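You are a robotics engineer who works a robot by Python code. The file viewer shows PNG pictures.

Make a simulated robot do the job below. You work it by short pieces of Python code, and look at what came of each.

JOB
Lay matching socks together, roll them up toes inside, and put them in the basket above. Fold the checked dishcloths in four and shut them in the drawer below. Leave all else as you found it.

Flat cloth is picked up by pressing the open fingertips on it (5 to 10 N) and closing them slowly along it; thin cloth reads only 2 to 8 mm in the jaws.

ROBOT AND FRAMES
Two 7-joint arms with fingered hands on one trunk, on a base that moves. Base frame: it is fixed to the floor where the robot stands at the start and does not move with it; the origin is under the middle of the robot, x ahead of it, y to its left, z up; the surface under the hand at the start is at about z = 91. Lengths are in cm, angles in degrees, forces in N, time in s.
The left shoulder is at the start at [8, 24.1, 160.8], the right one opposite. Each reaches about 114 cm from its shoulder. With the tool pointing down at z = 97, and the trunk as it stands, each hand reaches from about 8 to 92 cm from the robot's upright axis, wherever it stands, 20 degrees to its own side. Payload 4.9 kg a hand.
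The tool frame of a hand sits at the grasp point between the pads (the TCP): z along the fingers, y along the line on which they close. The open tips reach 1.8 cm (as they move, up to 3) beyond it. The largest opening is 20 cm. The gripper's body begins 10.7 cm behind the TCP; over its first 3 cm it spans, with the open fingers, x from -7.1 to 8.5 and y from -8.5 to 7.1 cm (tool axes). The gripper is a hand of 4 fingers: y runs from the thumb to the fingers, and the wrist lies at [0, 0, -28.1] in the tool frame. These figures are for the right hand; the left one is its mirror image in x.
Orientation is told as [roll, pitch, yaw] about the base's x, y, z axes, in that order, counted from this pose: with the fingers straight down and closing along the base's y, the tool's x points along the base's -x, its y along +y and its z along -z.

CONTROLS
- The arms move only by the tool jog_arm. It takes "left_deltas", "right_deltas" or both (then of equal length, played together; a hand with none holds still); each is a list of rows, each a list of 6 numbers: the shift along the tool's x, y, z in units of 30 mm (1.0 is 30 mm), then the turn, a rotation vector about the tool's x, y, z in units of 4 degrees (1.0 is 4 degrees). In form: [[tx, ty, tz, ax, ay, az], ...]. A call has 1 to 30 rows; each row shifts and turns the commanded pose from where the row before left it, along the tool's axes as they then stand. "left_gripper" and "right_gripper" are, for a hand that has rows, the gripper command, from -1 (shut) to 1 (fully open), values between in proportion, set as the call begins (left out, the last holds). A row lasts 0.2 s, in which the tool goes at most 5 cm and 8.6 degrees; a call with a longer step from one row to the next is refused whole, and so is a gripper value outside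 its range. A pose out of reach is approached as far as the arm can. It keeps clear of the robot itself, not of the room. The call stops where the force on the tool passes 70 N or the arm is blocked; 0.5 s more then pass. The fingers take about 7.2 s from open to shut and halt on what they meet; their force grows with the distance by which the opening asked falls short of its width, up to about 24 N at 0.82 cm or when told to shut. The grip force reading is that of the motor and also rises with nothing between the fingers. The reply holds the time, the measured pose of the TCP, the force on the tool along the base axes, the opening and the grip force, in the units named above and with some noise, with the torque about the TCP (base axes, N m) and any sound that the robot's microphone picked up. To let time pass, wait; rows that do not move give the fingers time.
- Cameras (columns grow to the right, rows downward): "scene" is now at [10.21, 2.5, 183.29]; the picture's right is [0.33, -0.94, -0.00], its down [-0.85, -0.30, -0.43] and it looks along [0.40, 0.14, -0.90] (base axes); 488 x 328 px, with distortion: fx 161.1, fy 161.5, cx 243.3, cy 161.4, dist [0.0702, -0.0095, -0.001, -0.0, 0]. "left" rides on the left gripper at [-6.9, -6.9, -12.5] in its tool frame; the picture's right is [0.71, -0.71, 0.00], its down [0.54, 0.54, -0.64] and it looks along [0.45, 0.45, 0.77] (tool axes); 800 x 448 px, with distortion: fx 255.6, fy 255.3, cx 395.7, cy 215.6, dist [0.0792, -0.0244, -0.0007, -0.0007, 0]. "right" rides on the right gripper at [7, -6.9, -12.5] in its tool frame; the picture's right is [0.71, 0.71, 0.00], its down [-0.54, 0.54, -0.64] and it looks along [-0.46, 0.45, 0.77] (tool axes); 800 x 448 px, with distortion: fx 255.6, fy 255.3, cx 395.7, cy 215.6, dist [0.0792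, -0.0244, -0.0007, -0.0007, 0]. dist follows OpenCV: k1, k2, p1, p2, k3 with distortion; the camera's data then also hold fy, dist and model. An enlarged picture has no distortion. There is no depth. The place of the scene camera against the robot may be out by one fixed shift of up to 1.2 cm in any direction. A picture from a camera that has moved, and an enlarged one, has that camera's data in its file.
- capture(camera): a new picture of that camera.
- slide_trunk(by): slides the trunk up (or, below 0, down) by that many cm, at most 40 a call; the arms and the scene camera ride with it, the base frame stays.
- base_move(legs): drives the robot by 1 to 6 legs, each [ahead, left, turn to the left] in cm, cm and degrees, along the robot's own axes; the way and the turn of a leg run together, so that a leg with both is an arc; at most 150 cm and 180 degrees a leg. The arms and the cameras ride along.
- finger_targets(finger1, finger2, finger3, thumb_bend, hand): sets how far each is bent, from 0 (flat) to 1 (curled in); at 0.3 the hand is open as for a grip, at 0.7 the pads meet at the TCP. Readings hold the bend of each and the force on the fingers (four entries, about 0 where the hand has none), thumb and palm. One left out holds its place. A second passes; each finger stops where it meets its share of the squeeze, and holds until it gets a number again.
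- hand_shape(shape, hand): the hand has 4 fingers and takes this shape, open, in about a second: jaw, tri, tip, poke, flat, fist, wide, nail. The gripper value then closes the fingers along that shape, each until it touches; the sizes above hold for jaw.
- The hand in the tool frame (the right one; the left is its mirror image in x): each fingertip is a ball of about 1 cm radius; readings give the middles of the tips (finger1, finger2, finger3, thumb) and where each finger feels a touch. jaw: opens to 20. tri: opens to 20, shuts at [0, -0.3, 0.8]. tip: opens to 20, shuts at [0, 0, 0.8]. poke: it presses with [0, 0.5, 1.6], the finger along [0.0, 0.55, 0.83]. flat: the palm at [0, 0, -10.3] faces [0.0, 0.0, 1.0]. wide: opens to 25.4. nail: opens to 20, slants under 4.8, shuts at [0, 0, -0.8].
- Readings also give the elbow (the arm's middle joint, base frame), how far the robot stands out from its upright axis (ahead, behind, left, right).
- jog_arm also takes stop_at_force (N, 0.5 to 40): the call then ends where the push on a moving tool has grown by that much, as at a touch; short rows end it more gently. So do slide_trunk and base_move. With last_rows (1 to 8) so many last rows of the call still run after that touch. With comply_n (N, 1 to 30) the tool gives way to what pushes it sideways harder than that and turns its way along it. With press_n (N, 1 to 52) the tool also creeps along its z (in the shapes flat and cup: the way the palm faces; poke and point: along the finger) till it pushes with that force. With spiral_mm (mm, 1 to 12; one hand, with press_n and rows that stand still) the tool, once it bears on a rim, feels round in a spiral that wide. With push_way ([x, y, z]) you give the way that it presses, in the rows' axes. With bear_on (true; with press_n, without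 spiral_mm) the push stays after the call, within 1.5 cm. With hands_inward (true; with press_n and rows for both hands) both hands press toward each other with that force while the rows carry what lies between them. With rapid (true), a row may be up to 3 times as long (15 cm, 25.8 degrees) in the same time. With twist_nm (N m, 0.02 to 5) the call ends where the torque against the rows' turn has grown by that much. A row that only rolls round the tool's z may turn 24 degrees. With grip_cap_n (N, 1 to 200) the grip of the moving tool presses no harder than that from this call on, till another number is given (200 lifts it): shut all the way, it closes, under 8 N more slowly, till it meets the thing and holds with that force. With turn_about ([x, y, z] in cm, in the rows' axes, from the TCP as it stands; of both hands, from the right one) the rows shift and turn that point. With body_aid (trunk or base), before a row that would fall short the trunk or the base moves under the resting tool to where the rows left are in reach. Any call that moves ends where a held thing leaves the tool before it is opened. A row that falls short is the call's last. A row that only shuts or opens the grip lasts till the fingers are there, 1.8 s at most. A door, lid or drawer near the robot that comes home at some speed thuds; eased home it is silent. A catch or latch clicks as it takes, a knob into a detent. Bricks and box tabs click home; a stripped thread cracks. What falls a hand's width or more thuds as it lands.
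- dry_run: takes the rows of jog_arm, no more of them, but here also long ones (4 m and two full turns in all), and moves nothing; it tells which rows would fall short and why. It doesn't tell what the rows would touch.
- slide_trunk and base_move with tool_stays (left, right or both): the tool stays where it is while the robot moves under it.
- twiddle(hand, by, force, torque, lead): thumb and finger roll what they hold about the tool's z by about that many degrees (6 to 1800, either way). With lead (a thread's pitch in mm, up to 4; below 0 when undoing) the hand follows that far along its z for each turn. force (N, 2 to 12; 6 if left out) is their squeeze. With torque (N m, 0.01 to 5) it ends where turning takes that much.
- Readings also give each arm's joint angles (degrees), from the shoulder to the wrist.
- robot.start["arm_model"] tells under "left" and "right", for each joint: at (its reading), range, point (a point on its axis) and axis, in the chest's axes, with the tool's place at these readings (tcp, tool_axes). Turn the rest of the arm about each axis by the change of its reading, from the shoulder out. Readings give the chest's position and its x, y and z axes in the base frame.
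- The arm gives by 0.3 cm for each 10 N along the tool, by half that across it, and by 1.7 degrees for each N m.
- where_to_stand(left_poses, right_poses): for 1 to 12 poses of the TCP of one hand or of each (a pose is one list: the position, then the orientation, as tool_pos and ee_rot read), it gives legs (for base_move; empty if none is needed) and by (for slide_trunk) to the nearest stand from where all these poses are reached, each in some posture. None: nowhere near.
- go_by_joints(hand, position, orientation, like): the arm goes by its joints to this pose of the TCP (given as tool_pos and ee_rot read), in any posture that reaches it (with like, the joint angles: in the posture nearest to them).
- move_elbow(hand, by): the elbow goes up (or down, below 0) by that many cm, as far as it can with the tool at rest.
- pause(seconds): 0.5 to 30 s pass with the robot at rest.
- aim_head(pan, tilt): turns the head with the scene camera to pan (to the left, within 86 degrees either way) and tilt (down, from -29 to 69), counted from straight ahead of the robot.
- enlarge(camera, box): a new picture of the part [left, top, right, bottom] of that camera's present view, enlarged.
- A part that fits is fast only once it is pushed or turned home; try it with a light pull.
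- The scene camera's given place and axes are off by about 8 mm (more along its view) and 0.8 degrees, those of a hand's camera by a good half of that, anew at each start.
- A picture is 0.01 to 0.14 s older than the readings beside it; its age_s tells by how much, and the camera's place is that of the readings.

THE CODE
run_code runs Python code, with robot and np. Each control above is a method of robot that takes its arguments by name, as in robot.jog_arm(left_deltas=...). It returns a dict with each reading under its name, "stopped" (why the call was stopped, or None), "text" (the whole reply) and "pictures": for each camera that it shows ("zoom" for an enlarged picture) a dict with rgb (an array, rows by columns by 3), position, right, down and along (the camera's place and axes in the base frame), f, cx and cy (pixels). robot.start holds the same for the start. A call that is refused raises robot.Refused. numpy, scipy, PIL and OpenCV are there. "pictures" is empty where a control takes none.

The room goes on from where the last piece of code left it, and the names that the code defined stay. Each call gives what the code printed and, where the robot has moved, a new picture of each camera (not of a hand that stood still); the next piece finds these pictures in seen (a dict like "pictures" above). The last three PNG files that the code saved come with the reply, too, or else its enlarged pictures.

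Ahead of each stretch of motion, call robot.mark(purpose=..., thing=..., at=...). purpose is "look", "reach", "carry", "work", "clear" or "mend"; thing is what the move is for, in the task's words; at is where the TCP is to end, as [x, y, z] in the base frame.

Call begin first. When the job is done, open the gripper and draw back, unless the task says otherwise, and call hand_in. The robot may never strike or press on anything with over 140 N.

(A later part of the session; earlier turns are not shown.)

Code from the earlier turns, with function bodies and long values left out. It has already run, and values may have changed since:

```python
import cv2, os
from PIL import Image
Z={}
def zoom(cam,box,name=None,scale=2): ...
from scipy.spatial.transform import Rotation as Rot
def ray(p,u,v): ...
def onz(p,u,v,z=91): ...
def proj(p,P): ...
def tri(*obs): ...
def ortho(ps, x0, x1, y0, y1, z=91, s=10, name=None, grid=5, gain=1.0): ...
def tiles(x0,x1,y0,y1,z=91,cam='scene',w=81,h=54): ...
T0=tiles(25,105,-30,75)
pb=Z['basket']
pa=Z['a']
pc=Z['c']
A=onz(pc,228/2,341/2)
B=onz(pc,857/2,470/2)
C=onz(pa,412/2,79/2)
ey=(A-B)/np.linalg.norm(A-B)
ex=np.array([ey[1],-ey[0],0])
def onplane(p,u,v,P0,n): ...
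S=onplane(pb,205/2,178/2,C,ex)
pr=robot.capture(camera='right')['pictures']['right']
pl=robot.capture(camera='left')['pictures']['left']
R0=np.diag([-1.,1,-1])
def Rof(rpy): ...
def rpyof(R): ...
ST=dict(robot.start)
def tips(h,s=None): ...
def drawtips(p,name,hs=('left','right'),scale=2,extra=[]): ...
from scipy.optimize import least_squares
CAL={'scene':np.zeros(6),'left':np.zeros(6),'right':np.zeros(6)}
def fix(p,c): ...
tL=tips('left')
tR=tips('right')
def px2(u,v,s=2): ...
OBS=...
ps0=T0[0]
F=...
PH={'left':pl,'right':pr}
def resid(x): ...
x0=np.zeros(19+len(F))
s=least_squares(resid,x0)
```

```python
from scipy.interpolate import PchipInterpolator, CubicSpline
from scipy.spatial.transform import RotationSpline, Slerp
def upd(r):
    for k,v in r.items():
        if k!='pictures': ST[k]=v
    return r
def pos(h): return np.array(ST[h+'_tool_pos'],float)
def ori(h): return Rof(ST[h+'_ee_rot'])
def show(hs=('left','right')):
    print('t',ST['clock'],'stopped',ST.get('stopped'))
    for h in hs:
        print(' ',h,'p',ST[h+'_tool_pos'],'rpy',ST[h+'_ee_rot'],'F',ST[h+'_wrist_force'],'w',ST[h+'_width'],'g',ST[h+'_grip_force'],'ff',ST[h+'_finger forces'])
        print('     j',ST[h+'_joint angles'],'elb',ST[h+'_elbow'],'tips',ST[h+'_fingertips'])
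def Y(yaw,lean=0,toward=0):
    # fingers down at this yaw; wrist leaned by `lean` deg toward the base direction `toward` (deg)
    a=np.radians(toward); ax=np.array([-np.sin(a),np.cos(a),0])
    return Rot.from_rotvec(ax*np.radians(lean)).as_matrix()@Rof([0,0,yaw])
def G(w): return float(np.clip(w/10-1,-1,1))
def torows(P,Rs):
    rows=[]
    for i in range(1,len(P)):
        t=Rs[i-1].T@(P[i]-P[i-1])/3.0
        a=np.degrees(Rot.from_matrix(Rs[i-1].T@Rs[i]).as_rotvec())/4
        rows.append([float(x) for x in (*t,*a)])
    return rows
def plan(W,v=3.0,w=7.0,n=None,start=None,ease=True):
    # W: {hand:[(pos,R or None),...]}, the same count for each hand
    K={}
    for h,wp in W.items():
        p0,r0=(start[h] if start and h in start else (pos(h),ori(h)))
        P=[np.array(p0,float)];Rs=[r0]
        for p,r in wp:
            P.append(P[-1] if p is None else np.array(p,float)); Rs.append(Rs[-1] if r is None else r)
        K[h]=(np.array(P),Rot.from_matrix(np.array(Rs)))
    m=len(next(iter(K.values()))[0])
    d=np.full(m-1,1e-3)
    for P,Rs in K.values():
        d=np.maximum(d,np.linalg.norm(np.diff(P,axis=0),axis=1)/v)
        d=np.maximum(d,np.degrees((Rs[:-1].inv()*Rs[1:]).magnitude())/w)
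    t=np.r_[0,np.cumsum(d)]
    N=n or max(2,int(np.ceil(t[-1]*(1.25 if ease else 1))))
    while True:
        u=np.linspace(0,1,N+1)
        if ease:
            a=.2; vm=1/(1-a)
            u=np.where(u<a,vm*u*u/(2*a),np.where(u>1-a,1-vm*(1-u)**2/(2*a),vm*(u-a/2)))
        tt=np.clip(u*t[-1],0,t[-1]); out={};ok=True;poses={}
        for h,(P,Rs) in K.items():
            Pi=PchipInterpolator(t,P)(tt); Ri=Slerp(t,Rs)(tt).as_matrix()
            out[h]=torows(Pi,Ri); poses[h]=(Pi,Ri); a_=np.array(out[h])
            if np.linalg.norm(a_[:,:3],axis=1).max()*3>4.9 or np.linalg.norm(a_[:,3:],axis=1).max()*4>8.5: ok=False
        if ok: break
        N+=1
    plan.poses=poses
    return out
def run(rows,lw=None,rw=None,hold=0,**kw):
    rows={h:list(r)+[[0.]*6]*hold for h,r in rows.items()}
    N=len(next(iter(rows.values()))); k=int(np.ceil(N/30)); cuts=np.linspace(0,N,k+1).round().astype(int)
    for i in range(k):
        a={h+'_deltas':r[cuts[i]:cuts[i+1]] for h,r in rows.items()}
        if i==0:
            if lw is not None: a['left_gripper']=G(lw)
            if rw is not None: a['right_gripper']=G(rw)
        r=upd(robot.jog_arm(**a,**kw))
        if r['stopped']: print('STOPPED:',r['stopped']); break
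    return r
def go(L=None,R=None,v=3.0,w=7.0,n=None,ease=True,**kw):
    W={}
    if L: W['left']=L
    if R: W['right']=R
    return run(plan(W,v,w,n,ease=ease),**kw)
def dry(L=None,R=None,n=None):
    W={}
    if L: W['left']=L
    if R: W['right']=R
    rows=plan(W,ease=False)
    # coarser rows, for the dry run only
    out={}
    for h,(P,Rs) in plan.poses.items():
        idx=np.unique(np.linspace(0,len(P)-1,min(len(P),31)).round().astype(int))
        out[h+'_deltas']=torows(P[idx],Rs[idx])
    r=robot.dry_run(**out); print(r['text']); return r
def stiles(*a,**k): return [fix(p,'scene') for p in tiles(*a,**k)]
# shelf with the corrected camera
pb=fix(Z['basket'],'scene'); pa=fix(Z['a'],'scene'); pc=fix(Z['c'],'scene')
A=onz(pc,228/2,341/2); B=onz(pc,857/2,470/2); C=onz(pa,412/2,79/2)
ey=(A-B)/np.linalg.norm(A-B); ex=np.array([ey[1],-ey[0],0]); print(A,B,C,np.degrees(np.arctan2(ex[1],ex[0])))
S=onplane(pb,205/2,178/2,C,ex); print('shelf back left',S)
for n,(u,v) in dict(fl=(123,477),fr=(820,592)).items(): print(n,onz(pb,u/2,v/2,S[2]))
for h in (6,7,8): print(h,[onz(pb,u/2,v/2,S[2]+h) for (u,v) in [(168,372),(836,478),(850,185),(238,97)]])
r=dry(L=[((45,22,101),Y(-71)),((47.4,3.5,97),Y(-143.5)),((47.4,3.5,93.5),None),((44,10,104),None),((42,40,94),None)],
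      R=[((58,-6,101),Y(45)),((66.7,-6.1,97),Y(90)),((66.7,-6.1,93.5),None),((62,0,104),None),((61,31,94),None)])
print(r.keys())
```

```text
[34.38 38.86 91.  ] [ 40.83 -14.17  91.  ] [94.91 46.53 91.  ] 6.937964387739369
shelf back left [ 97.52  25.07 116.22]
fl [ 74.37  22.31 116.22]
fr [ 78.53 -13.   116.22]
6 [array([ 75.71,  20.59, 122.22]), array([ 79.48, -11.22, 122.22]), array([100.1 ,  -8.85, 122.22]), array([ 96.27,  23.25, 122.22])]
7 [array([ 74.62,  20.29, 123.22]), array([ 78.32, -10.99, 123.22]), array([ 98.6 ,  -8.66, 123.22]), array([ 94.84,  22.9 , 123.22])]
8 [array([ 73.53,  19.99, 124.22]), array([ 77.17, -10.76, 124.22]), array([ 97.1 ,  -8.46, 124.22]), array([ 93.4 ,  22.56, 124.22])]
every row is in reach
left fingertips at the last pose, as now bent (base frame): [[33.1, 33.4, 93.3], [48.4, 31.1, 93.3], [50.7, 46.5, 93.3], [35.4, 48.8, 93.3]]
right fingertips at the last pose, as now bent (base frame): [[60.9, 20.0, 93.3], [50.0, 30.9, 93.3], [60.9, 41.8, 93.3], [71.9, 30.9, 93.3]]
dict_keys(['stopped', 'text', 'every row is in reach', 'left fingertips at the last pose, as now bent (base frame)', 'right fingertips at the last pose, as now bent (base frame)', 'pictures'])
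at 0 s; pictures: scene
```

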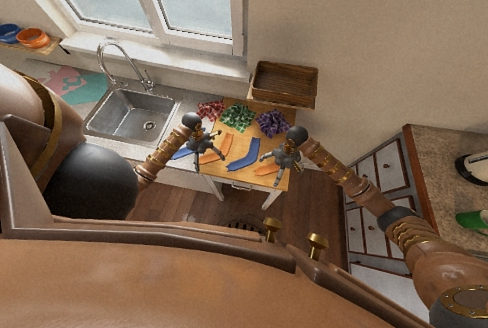

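```python
robot.mark(purpose='reach',thing='orange sock',at=[47.4,3.5,96.5])
upd(robot.hand_shape(shape='tip',hand='left')); r=upd(robot.hand_shape(shape='tip',hand='right'))
show(); print(ST['left_bend'],ST['right_bend'])
r=go(L=[((45.5,21,100),Y(-72)),((47.4,3.5,96.5),Y(-143.5))],R=[((59,-6,100.5),Y(45)),((66.7,-6.1,96.5),Y(90))],lw=4.4,rw=4.4,n=28)
show(); print(r['text'])
```

```text
t 1.8 stopped None
  left p [45.05, 37.59, 97.05] rpy [-0.2, 0.1, 0.2] F [0.3, -0.6, -1.0] w 19.97 g 0.0 ff [0.0, 0.0, 0.0, 0.1, 0.0, 0.0]
     j [-72.8, -34.1, 65.0, 115.7, 31.0, -98.4, 107.4] elb [4.6, 47.7, 122.8] tips [[-14.48, -0.01, -1.25], [0.0, 11.02, 0.79], [14.58, -0.01, -1.17], [0.08, -11.09, 0.77]]
  right p [49.4, -5.58, 101.4] rpy [-0.1, 0.0, 0.0] F [0.1, -0.6, -0.6] w 19.99 g 0.1 ff [0.0, 0.0, 0.1, 0.0, 0.1, 0.0]
     j [47.9, 40.1, -102.5, 112.5, 39.5, -99.4, -24.0] elb [29.81, -42.2, 126.0] tips [[14.43, 0.05, -1.22], [0.07, 10.92, 0.76], [-14.47, 0.03, -1.25], [-0.01, -11.03, 0.83]]
[0.0, 0.3, 0.0, 0.3] [0.0, 0.3, 0.0, 0.3]
t 8.5 stopped None
  left p [47.26, 3.42, 96.55] rpy [-0.1, 0.2, -143.4] F [-0.5, -0.5, 0.1] w 4.5 g 0.1 ff [0.1, 0.0, 0.0, 0.1, 0.0, 0.1]
     j [-103.4, -3.5, 72.6, 109.0, 3.3, -107.7, -21.5] elb [12.2, 24.7, 116.1] tips [[-14.6, -0.02, -1.31], [-0.05, 3.19, 0.74], [14.57, -0.03, -1.31], [0.03, -3.24, 0.74]]
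  right p [66.6, -6.12, 96.61] rpy [-0.2, -0.2, 89.9] F [-0.1, -0.1, -1.1] w 4.6 g 0.0 ff [0.0, 0.0, 0.1, 0.1, 0.0, 0.0]
     j [28.3, 59.8, -102.4, 81.6, 60.6, -74.8, -119.3] elb [43.5, -38.7, 137.5] tips [[14.57, -0.06, -1.36], [-0.04, 3.16, 0.8], [-14.49, 0.04, -1.29], [0.04, -3.24, 0.79]]
clock: 8.5
left_tool_pos: [47.26, 3.42, 96.55]
left_ee_rot: [-0.1, 0.2, -143.4]
left_wrist_force: [-0.5, -0.5, 0.1]
left_moment: [0.27, -0.08, -0.08]
left_width: 4.5
left_grip_force: 0.1
left_shape: tip
left_bend: [0.0, 0.61, 0.0, 0.61]
left_finger forces: [0.1, 0.0, 0.0, 0.1, 0.0, 0.1]
left_fingertips: [[-14.6, -0.02, -1.31], [-0.05, 3.19, 0.74], [14.57, -0.03, -1.31], [0.03, -3.24, 0.74]]
left_joint angles: [-103.4, -3.5, 72.6, 109.0, 3.3, -107.7, -21.5]
left_elbow: [12.2, 24.7, 116.1]
right_tool_pos: [66.6, -6.12, 96.61]
right_ee_rot: [-0.2, -0.2, 89.9]
right_wrist_force: [-0.1, -0.1, -1.1]
right_moment: [0.05, -0.14, 0.02]
right_width: 4.6
right_grip_force: 0.0
right_shape: tip
right_bend: [0.0, 0.61, 0.0, 0.61]
right_finger forces: [0.0, 0.0, 0.1, 0.1, 0.0, 0.0]
right_fingertips: [[14.57, -0.06, -1.36], [-0.04, 3.16, 0.8], [-14.49, 0.04, -1.29], [0.04, -3.24, 0.79]]
right_joint angles: [28.3, 59.8, -102.4, 81.6, 60.6, -74.8, -119.3]
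right_elbow: [43.5, -38.7, 137.5]
left joints allow a turn about the tool's z of: [150.0, -190.0]
right joints allow a turn about the tool's z of: [330.0, -60.0]
trunk travel left (down, up): [-62.6, 21.4]
robot x, y, heading: [-0.13, 0.09, -0.1]
stands out: [76.0, 30.0, 34.0, 47.0]
chest position: [0.62, -0.07, 160.78]
chest axes: [[1.0, -0.0001, -0.0038], [0.0001, 1.0, 0.0004], [0.0038, -0.0004, 1.0]]
head pan, tilt: [19.4, 64.6]
at 9 s; pictures: scene, right, left
```

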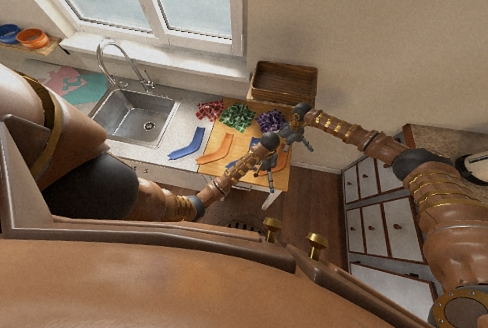

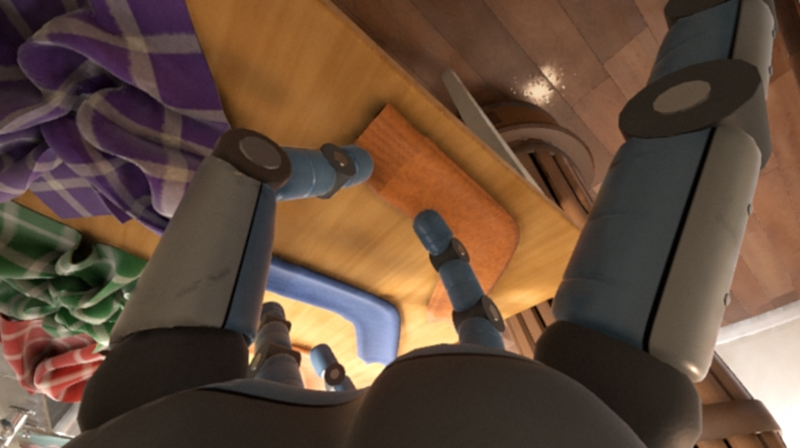

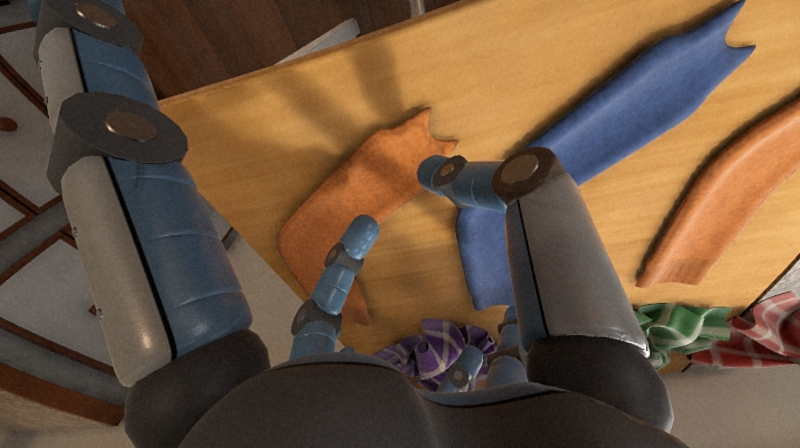

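```python
def cap(c): return fix(robot.capture(camera=c)['pictures'][c],c)
def stack(names,out,axis=1):
    ims=[np.array(Image.open(n+'.png')) for n in names]
    m=max(i.shape[1-axis] for i in ims)
    ims=[np.pad(i,((0,m-i.shape[0]),(0,6),(0,0)) if axis==1 else ((0,6),(0,m-i.shape[1]),(0,0))) for i in ims]
    Image.fromarray(np.concatenate(ims,axis)).save(out+'.png')
    for n in names: os.remove(n+'.png')
def markmap(name,x1,y1,s,pts,col=(0,255,0),rad=1.0):
    im=np.array(Image.open(name+'.png'))
    for P in pts: cv2.circle(im,(int((y1-P[1])*s),int((x1-P[0])*s)),int(rad*s),col,1,cv2.LINE_AA)
    Image.fromarray(im).save(name+'.png')
pl1=cap('left');pr1=cap('right')
pts=[*tips('left')[[1,3]],*tips('right')[[1,3]]]
ortho(pl1,35,75,-15,30,z=91.3,s=16,name='o1');markmap('o1',75,30,16,pts)
ortho(pr1,35,75,-15,30,z=91.3,s=16,name='o2');markmap('o2',75,30,16,pts)
stack(['o1','o2'],'o')
T1=stiles(30,95,15,70)
_=ortho(T1,30,95,15,70,z=91.3,s=16,name='map')
zoom('left',[260,80,480,280],'lz',1)
```

```text
at 9 s; pictures: o.png, map.png, lz.png
```

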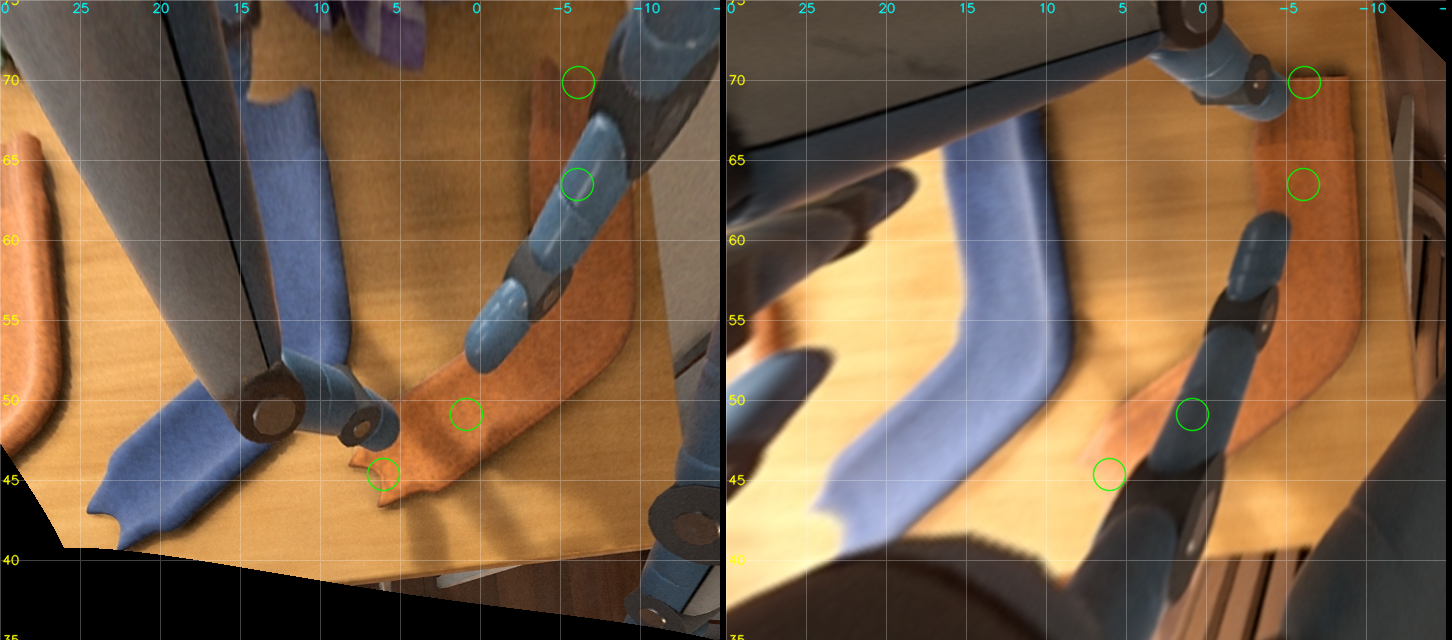

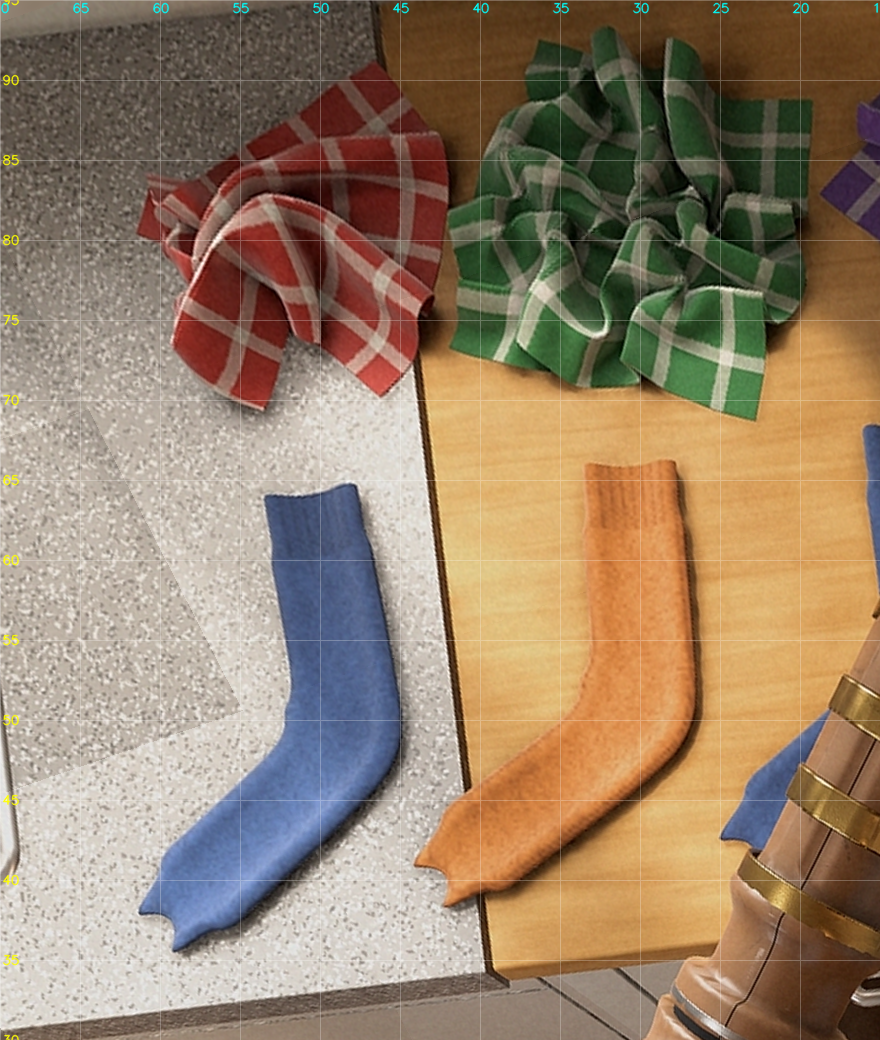

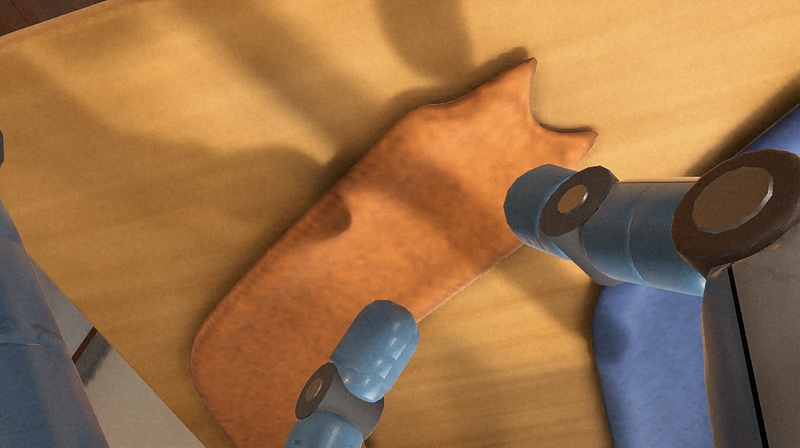

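```python
robot.mark(purpose='reach',thing='orange sock',at=[48.0,2.3,93])
r=go(L=[((48.0,2.3,94.8),None),((48.0,2.3,93.9),None)],R=[((65.5,-6.2,94.8),None),((65.5,-6.2,93.9),None)],n=4)
show()
z6=[[0.]*6]
r=run({'left':z6*5,'right':z6*5},press_n=6)
show(); print(r['text'][:300])
zoom('left',[260,100,500,300],'lz',1);zoom('right',[280,80,540,300],'rz',1)
```

```text
t 9.7 stopped None
  left p [47.97, 2.3, 93.85] rpy [-0.1, 0.1, -143.4] F [-1.6, -1.3, 1.1] w 4.5 g 0.1 ff [0.1, 0.1, 0.0, 0.0, 0.0, 0.0]
     j [-102.8, -0.3, 73.6, 104.2, 0.1, -104.0, -24.2] elb [11.69, 22.3, 116.1] tips [[-14.6, -0.02, -1.31], [-0.05, 3.19, 0.74], [14.57, -0.03, -1.31], [0.03, -3.24, 0.74]]
  right p [65.45, -6.24, 93.89] rpy [-0.1, -0.2, 89.9] F [0.5, -1.9, 2.3] w 4.6 g 0.0 ff [0.0, 0.0, 0.0, 0.0, 0.1, 0.0]
     j [28.6, 57.8, -103.8, 80.5, 58.8, -73.0, -119.3] elb [42.7, -38.4, 136.1] tips [[14.57, -0.06, -1.36], [-0.04, 3.16, 0.8], [-14.49, 0.04, -1.29], [0.04, -3.24, 0.79]]
t 11.2 stopped None
  left p [47.97, 2.27, 93.42] rpy [-0.1, 0.1, -143.4] F [-1.5, -1.3, 0.9] w 4.5 g 0.0 ff [0.1, 0.0, 0.0, 0.0, 0.1, 0.1]
     j [-102.8, -0.6, 73.4, 103.7, 0.4, -103.3, -24.0] elb [11.7, 22.5, 116.1] tips [[-14.6, -0.02, -1.31], [-0.05, 3.19, 0.74], [14.57, -0.03, -1.31], [0.03, -3.24, 0.74]]
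  right p [65.46, -6.24, 93.52] rpy [-0.1, -0.2, 89.9] F [0.5, -0.5, 2.3] w 4.6 g 0.1 ff [0.0, 0.0, 0.0, 0.0, 0.0, 0.0]
     j [28.5, 57.5, -103.8, 80.0, 58.7, -72.7, -119.5] elb [42.6, -38.3, 135.9] tips [[14.57, -0.06, -1.36], [-0.04, 3.16, 0.8], [-14.49, 0.04, -1.29], [0.04, -3.24, 0.79]]
clock: 11.2
left_tool_pos: [47.97, 2.27, 93.42]
left_ee_rot: [-0.1, 0.1, -143.4]
left_wrist_force: [-1.5, -1.3, 0.9]
left_mean force: [-1.46, -1.19, 0.88]
left_moment: [0.12, -0.3, 0.05]
left_width: 4.5
left_grip_force: 0.0
left_shape: tip
left_bend: [0.0, 0.61, 0.0, 0.61]
left_finger forces: [0.1,
at 11 s; pictures: scene, right, left, lz.png, rz.png
```

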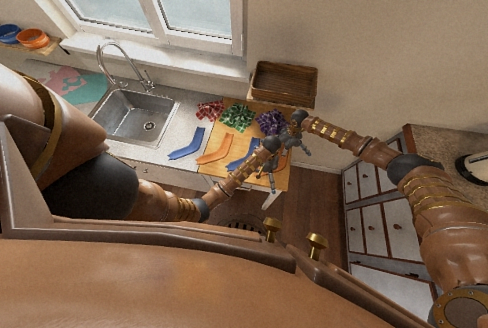

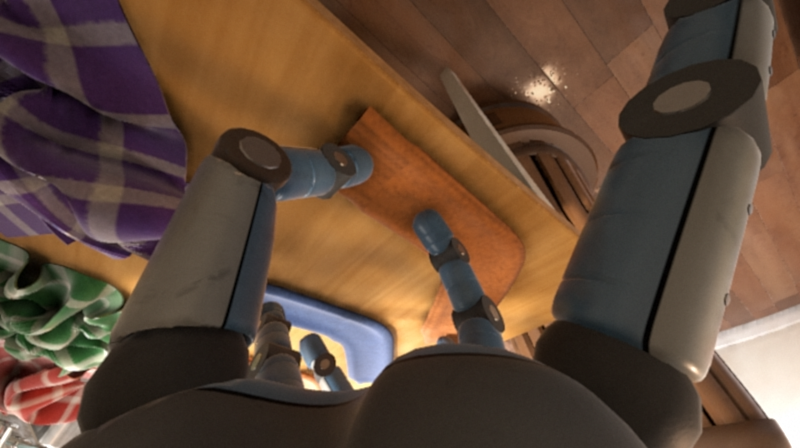

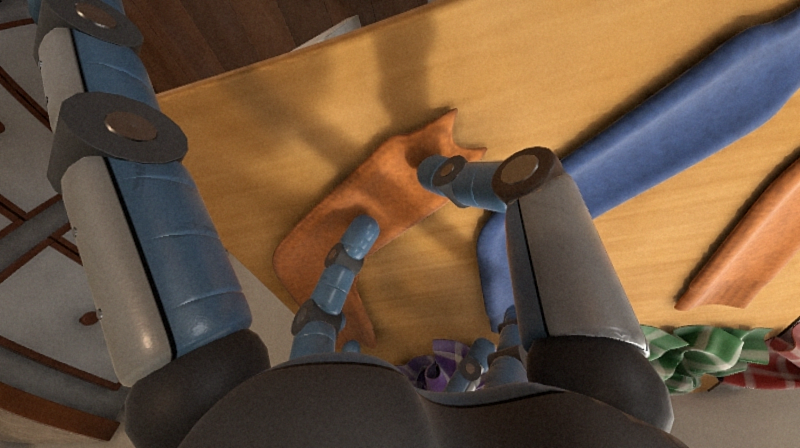

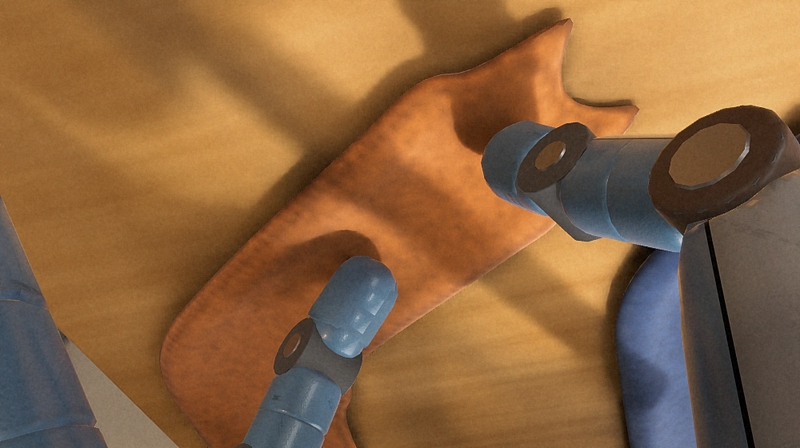

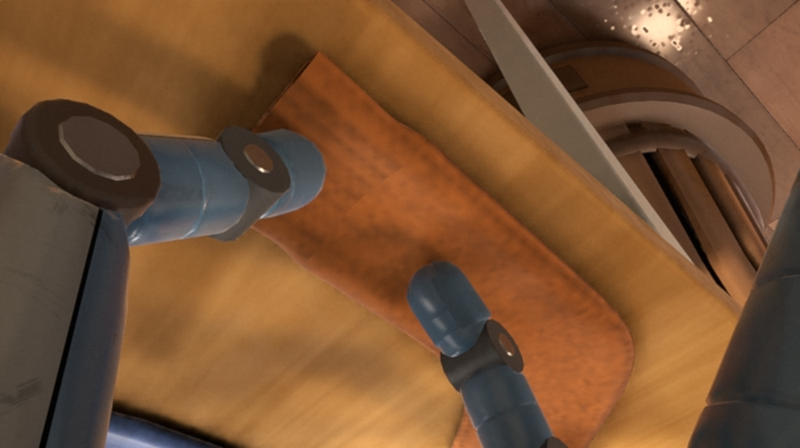

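```python
r=run({'left':z6*8,'right':z6*8},press_n=7)
show()
zoom('left',[260,100,500,300],'lz',1);zoom('right',[280,80,540,300],'rz',1)
```

```text
t 13.3 stopped None
  left p [48.0, 2.27, 93.13] rpy [0.0, 0.1, -143.4] F [-0.6, -0.1, 6.0] w 4.41 g 0.0 ff [0.0, 0.1, 0.1, 0.1, 0.0, 0.0]
     j [-102.6, -0.6, 73.2, 103.3, 0.4, -102.9, -23.9] elb [11.7, 22.5, 116.1] tips [[-14.6, -0.02, -1.31], [0.06, 3.06, 0.86], [14.57, -0.03, -1.31], [0.03, -3.24, 0.74]]
  right p [65.45, -6.19, 92.93] rpy [-0.1, -0.2, 89.9] F [-0.4, -1.0, 2.7] w 4.24 g 2.3 ff [0.0, 0.0, 0.1, 0.0, 0.0, 0.0]
     j [28.1, 57.1, -103.8, 79.2, 58.5, -72.3, -119.8] elb [42.5, -38.0, 135.7] tips [[13.63, -0.03, -0.55], [0.01, 2.27, 0.5], [-13.68, -0.01, -0.48], [-0.02, -2.68, 0.57]]
at 13 s; pictures: scene, right, lz.png, rz.png
```

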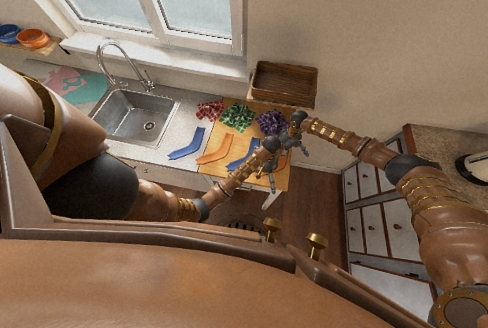

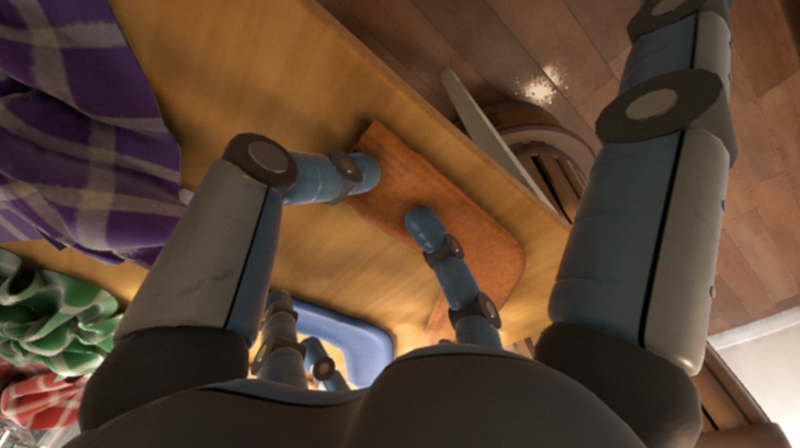

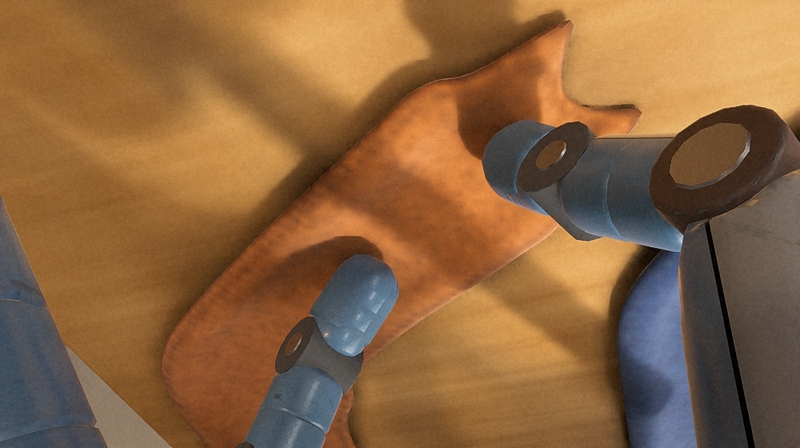

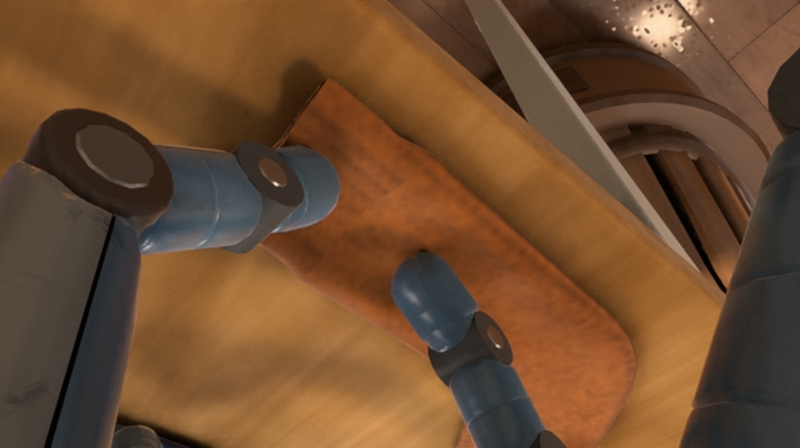

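```python
robot.mark(purpose='work',thing='orange sock',at=[49.0,0.9,93])
rows=plan({'left':[(pos('left')+np.array([.594,-.804,0])*1.7,None)],'right':[(pos('right')+[-1.2,0,0],None)]},n=8,ease=False)
r=run(rows,lw=0,rw=0,hold=4,press_n=6)
show()
zoom('left',[260,100,500,300],'lz',1);zoom('right',[280,80,540,300],'rz',1)
```

```text
STOPPED: stopped in row 4 (right hand): the held thing left the tool; the commanded pose is now the measured one
t 14.5 stopped stopped in row 4 (right hand): the held thing left the tool; the commanded pose is now the measured one
  left p [48.21, 1.99, 93.2] rpy [0.0, 0.1, -143.4] F [-0.6, -0.5, 0.2] w 1.94 g 0.1 ff [0.0, 0.1, 0.0, 0.0, 0.0, 0.0]
     j [-101.9, 0.9, 73.6, 102.9, -1.0, -102.9, -25.3] elb [11.5, 21.5, 116.1] tips [[-14.6, -0.02, -1.31], [0.0, 1.88, 0.78], [14.57, -0.03, -1.31], [0.04, -2.04, 0.77]]
  right p [65.24, -6.24, 93.04] rpy [-0.3, -0.2, 89.9] F [0.8, -1.1, 6.3] w 0.74 g 0.3 ff [0.0, 0.0, 0.0, 0.1, 0.1, 0.1]
     j [28.5, 57.1, -104.0, 79.8, 58.1, -72.3, -119.4] elb [42.4, -38.2, 135.6] tips [[14.53, 0.0, -1.27], [0.03, 1.74, 0.68], [-14.5, 0.03, -1.28], [0.05, -1.37, 0.82]]
at 15 s; pictures: scene, right, left, lz.png, rz.png
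```

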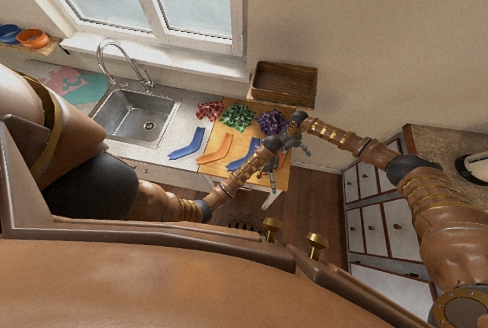

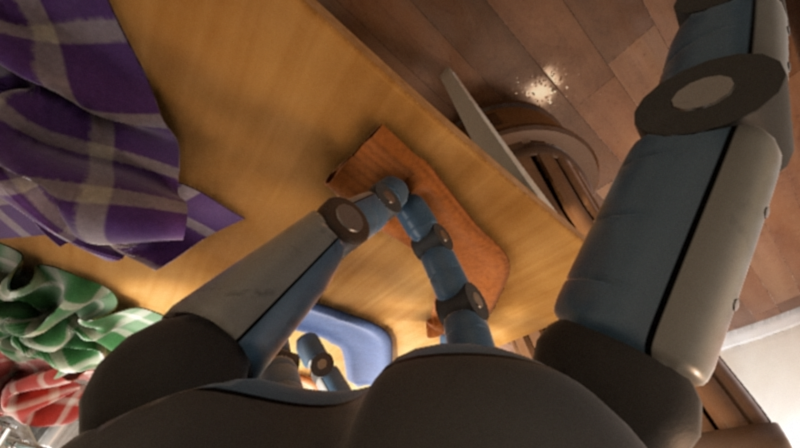

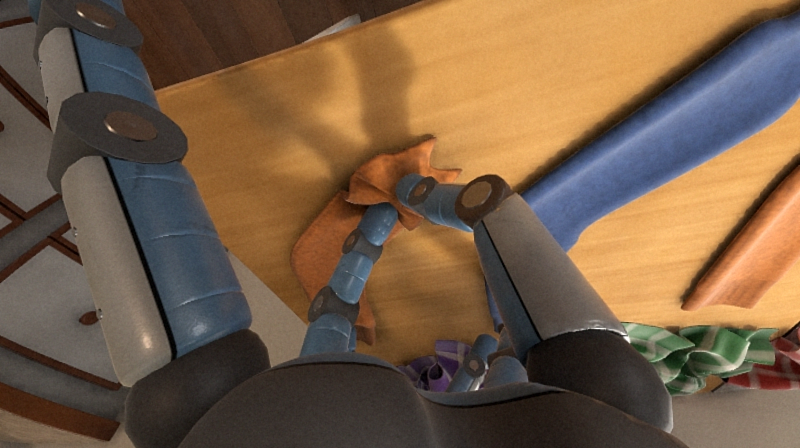

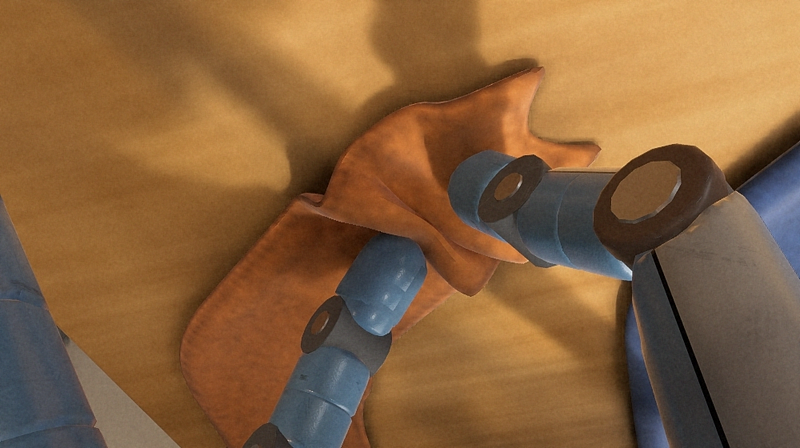

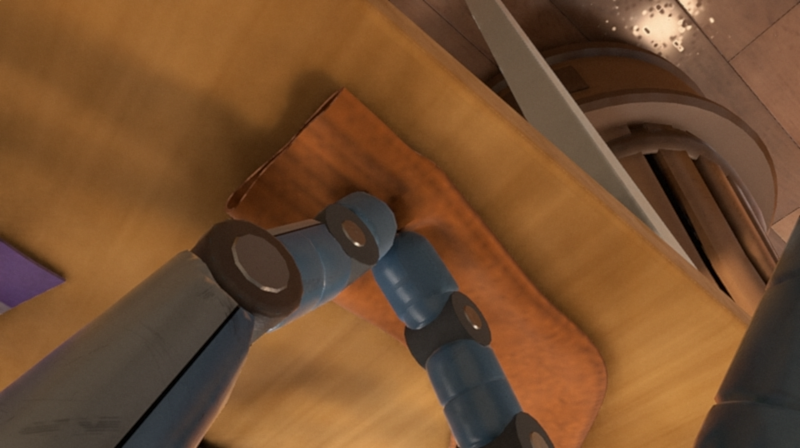

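```python
print(r['text'])
pl1=cap('left');pr1=cap('right')
pts=[*tips('left')[[1,3]],*tips('right')[[1,3]]]
ortho(pl1,38,75,-15,15,z=91.3,s=22,name='o1');markmap('o1',75,15,22,pts)
ortho(pr1,38,75,-15,15,z=91.3,s=22,name='o2');markmap('o2',75,15,22,pts)
stack(['o1','o2'],'o')
zoom('right',[320,120,460,240],'rz',2)
zoom('left',[330,130,470,240],'lz',2)
```

```text
clock: 14.5
left_tool_pos: [48.21, 1.99, 93.2]
left_ee_rot: [0.0, 0.1, -143.4]
left_wrist_force: [-0.6, -0.5, 0.2]
left_moment: [0.0, -0.11, -0.03]
left_width: 1.94
left_grip_force: 0.1
left_shape: tip
left_bend: [0.0, 0.66, 0.0, 0.66]
left_finger forces: [0.0, 0.1, 0.0, 0.0, 0.0, 0.0]
left_fingertips: [[-14.6, -0.02, -1.31], [0.0, 1.88, 0.78], [14.57, -0.03, -1.31], [0.04, -2.04, 0.77]]
left_joint angles: [-101.9, 0.9, 73.6, 102.9, -1.0, -102.9, -25.3]
left_elbow: [11.5, 21.5, 116.1]
right_tool_pos: [65.24, -6.24, 93.04]
right_ee_rot: [-0.3, -0.2, 89.9]
right_wrist_force: [0.8, -1.1, 6.3]
right_moment: [0.04, -0.18, 0.01]
right_width: 0.74
right_grip_force: 0.3
right_shape: tip
right_bend: [0.0, 0.68, 0.0, 0.7]
right_finger forces: [0.0, 0.0, 0.0, 0.1, 0.1, 0.1]
right_fingertips: [[14.53, 0.0, -1.27], [0.03, 1.74, 0.68], [-14.5, 0.03, -1.28], [0.05, -1.37, 0.82]]
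right_joint angles: [28.5, 57.1, -104.0, 79.8, 58.1, -72.3, -119.4]
right_elbow: [42.4, -38.2, 135.6]
left joints allow a turn about the tool's z of: [140.0, -200.0]
right joints allow a turn about the tool's z of: [330.0, -60.0]
trunk travel left (down, up): [-62.6, 21.4]
robot x, y, heading: [-0.13, 0.09, -0.1]
stands out: [74.0, 30.0, 33.0, 46.0]
chest position: [0.56, -0.06, 160.8]
chest axes: [[1.0, -0.0001, -0.0034], [0.0001, 1.0, 0.0004], [0.0034, -0.0004, 1.0]]
head pan, tilt: [19.4, 64.6]
stopped in row 4 (right hand): the held thing left the tool; the commanded pose is now the measured one
at 16 s; pictures: o.png, rz.png, lz.png
```

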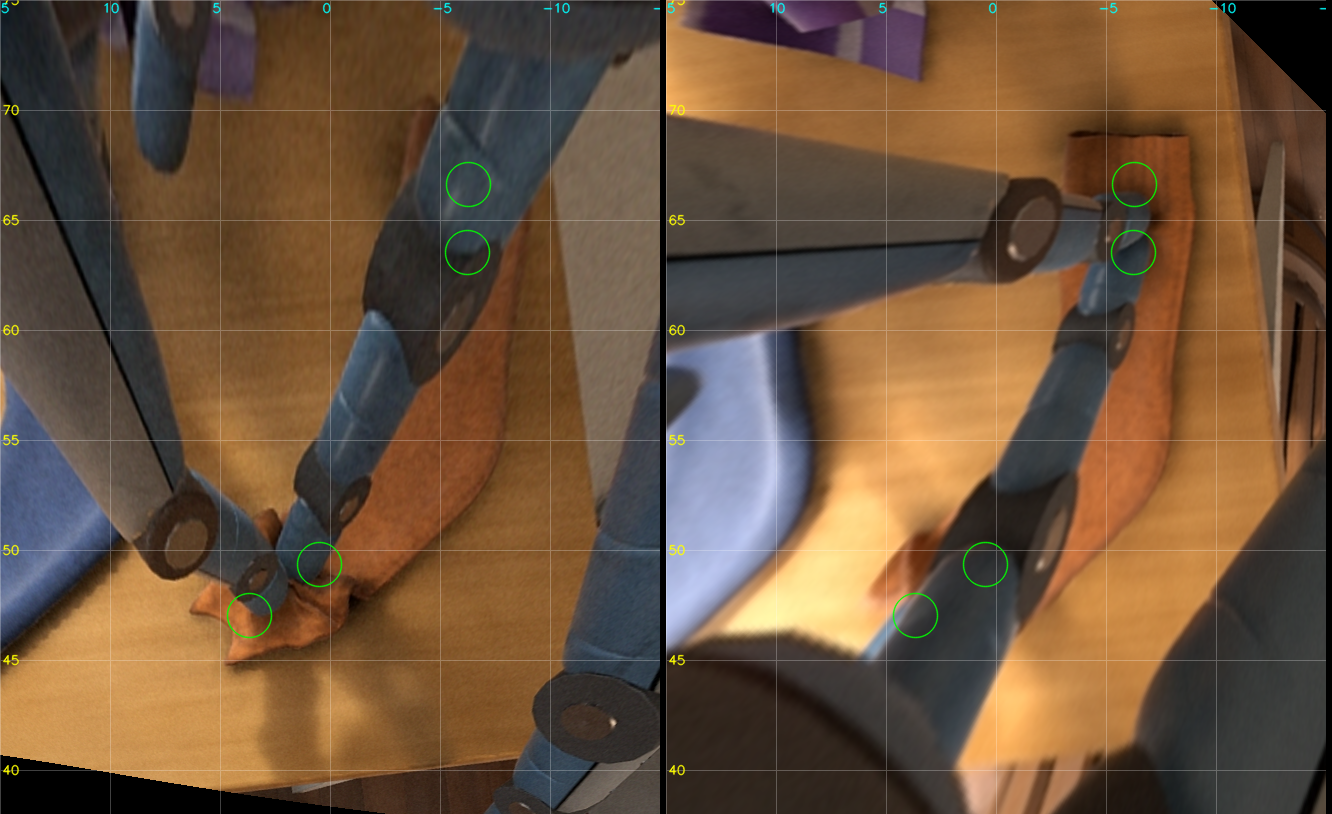

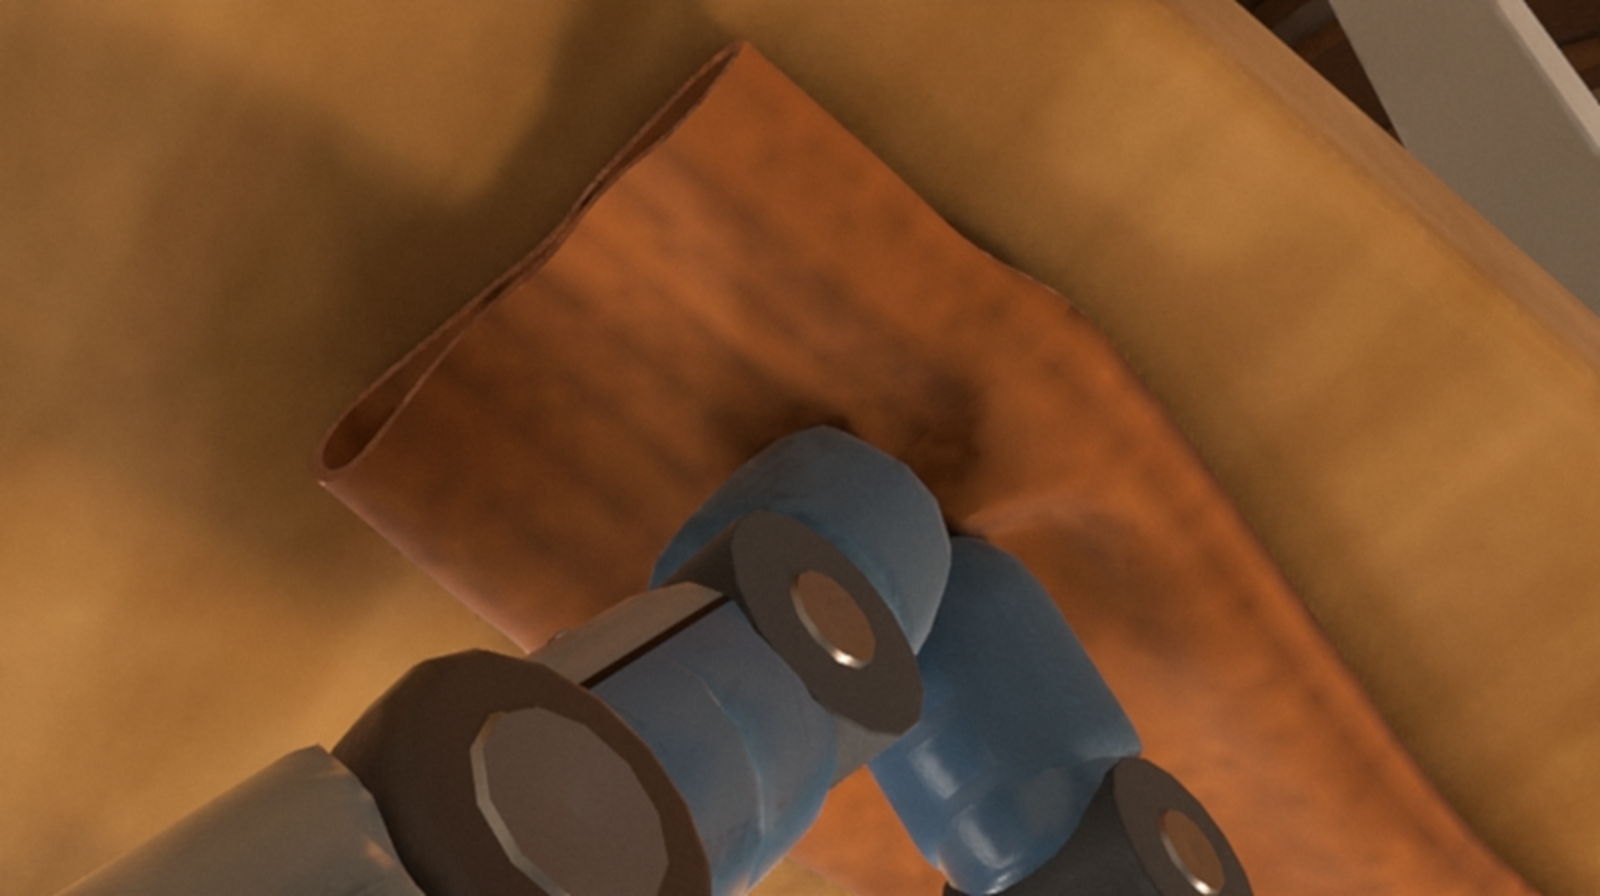

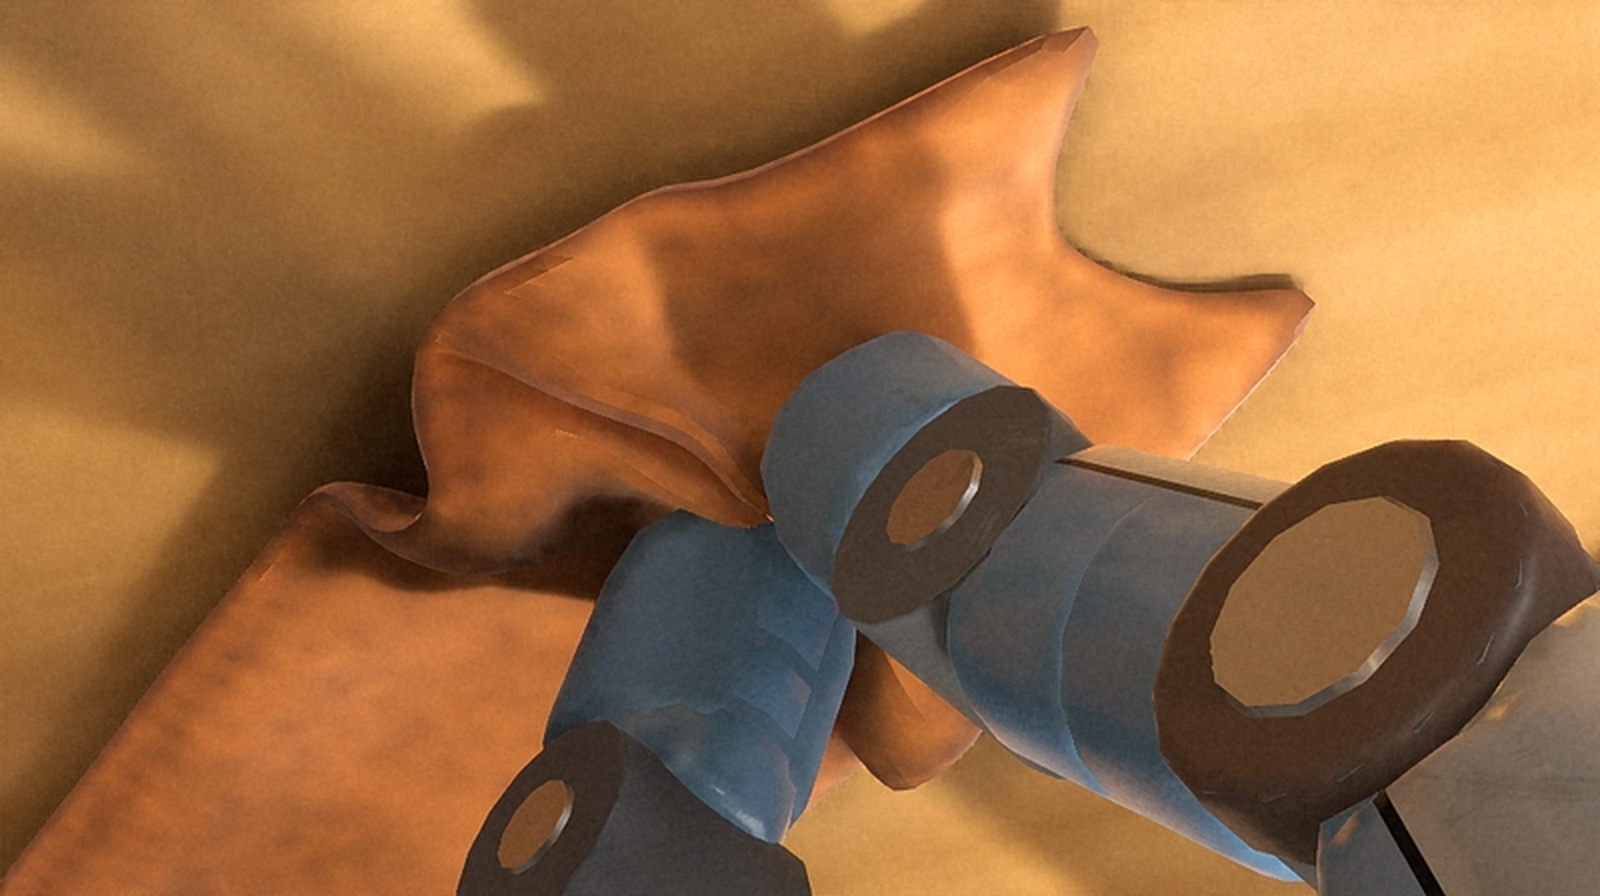

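```python
r=upd(robot.pause(seconds=0.5)); show()
zoom('right',[340,140,440,230],'rz',1)
zoom('left',[330,130,470,240],'lz',1)
zoom('left',[300,250,520,380],'lz2',1)
```

```text
t 16.4 stopped None
  left p [48.21, 1.91, 93.43] rpy [0.0, 0.2, -143.4] F [1.0, -1.9, 8.2] w 0.0 g 24.2 ff [0.0, 0.0, 0.1, 0.1, 0.0, 0.1]
     j [-101.7, 1.3, 73.7, 103.0, -1.5, -103.2, -25.7] elb [11.5, 21.2, 116.1] tips [[-12.62, 0.03, 0.16], [0.14, 0.48, 1.13], [12.6, -0.04, 0.09], [-0.02, -1.3, 1.1]]
  right p [65.15, -6.23, 93.12] rpy [-0.1, -0.3, 89.9] F [-1.1, -0.7, 8.0] w 0.0 g 24.2 ff [0.0, 0.0, 0.1, 0.0, 0.0, 0.0]
     j [28.5, 57.1, -103.9, 79.7, 58.4, -72.5, -119.6] elb [42.4, -38.2, 135.7] tips [[12.37, -0.07, 0.25], [0.0, 1.14, 0.81], [-12.02, 0.03, 0.47], [-0.01, -0.09, 0.92]]
at 16 s; pictures: scene, left, rz.png, lz.png, lz2.png
```

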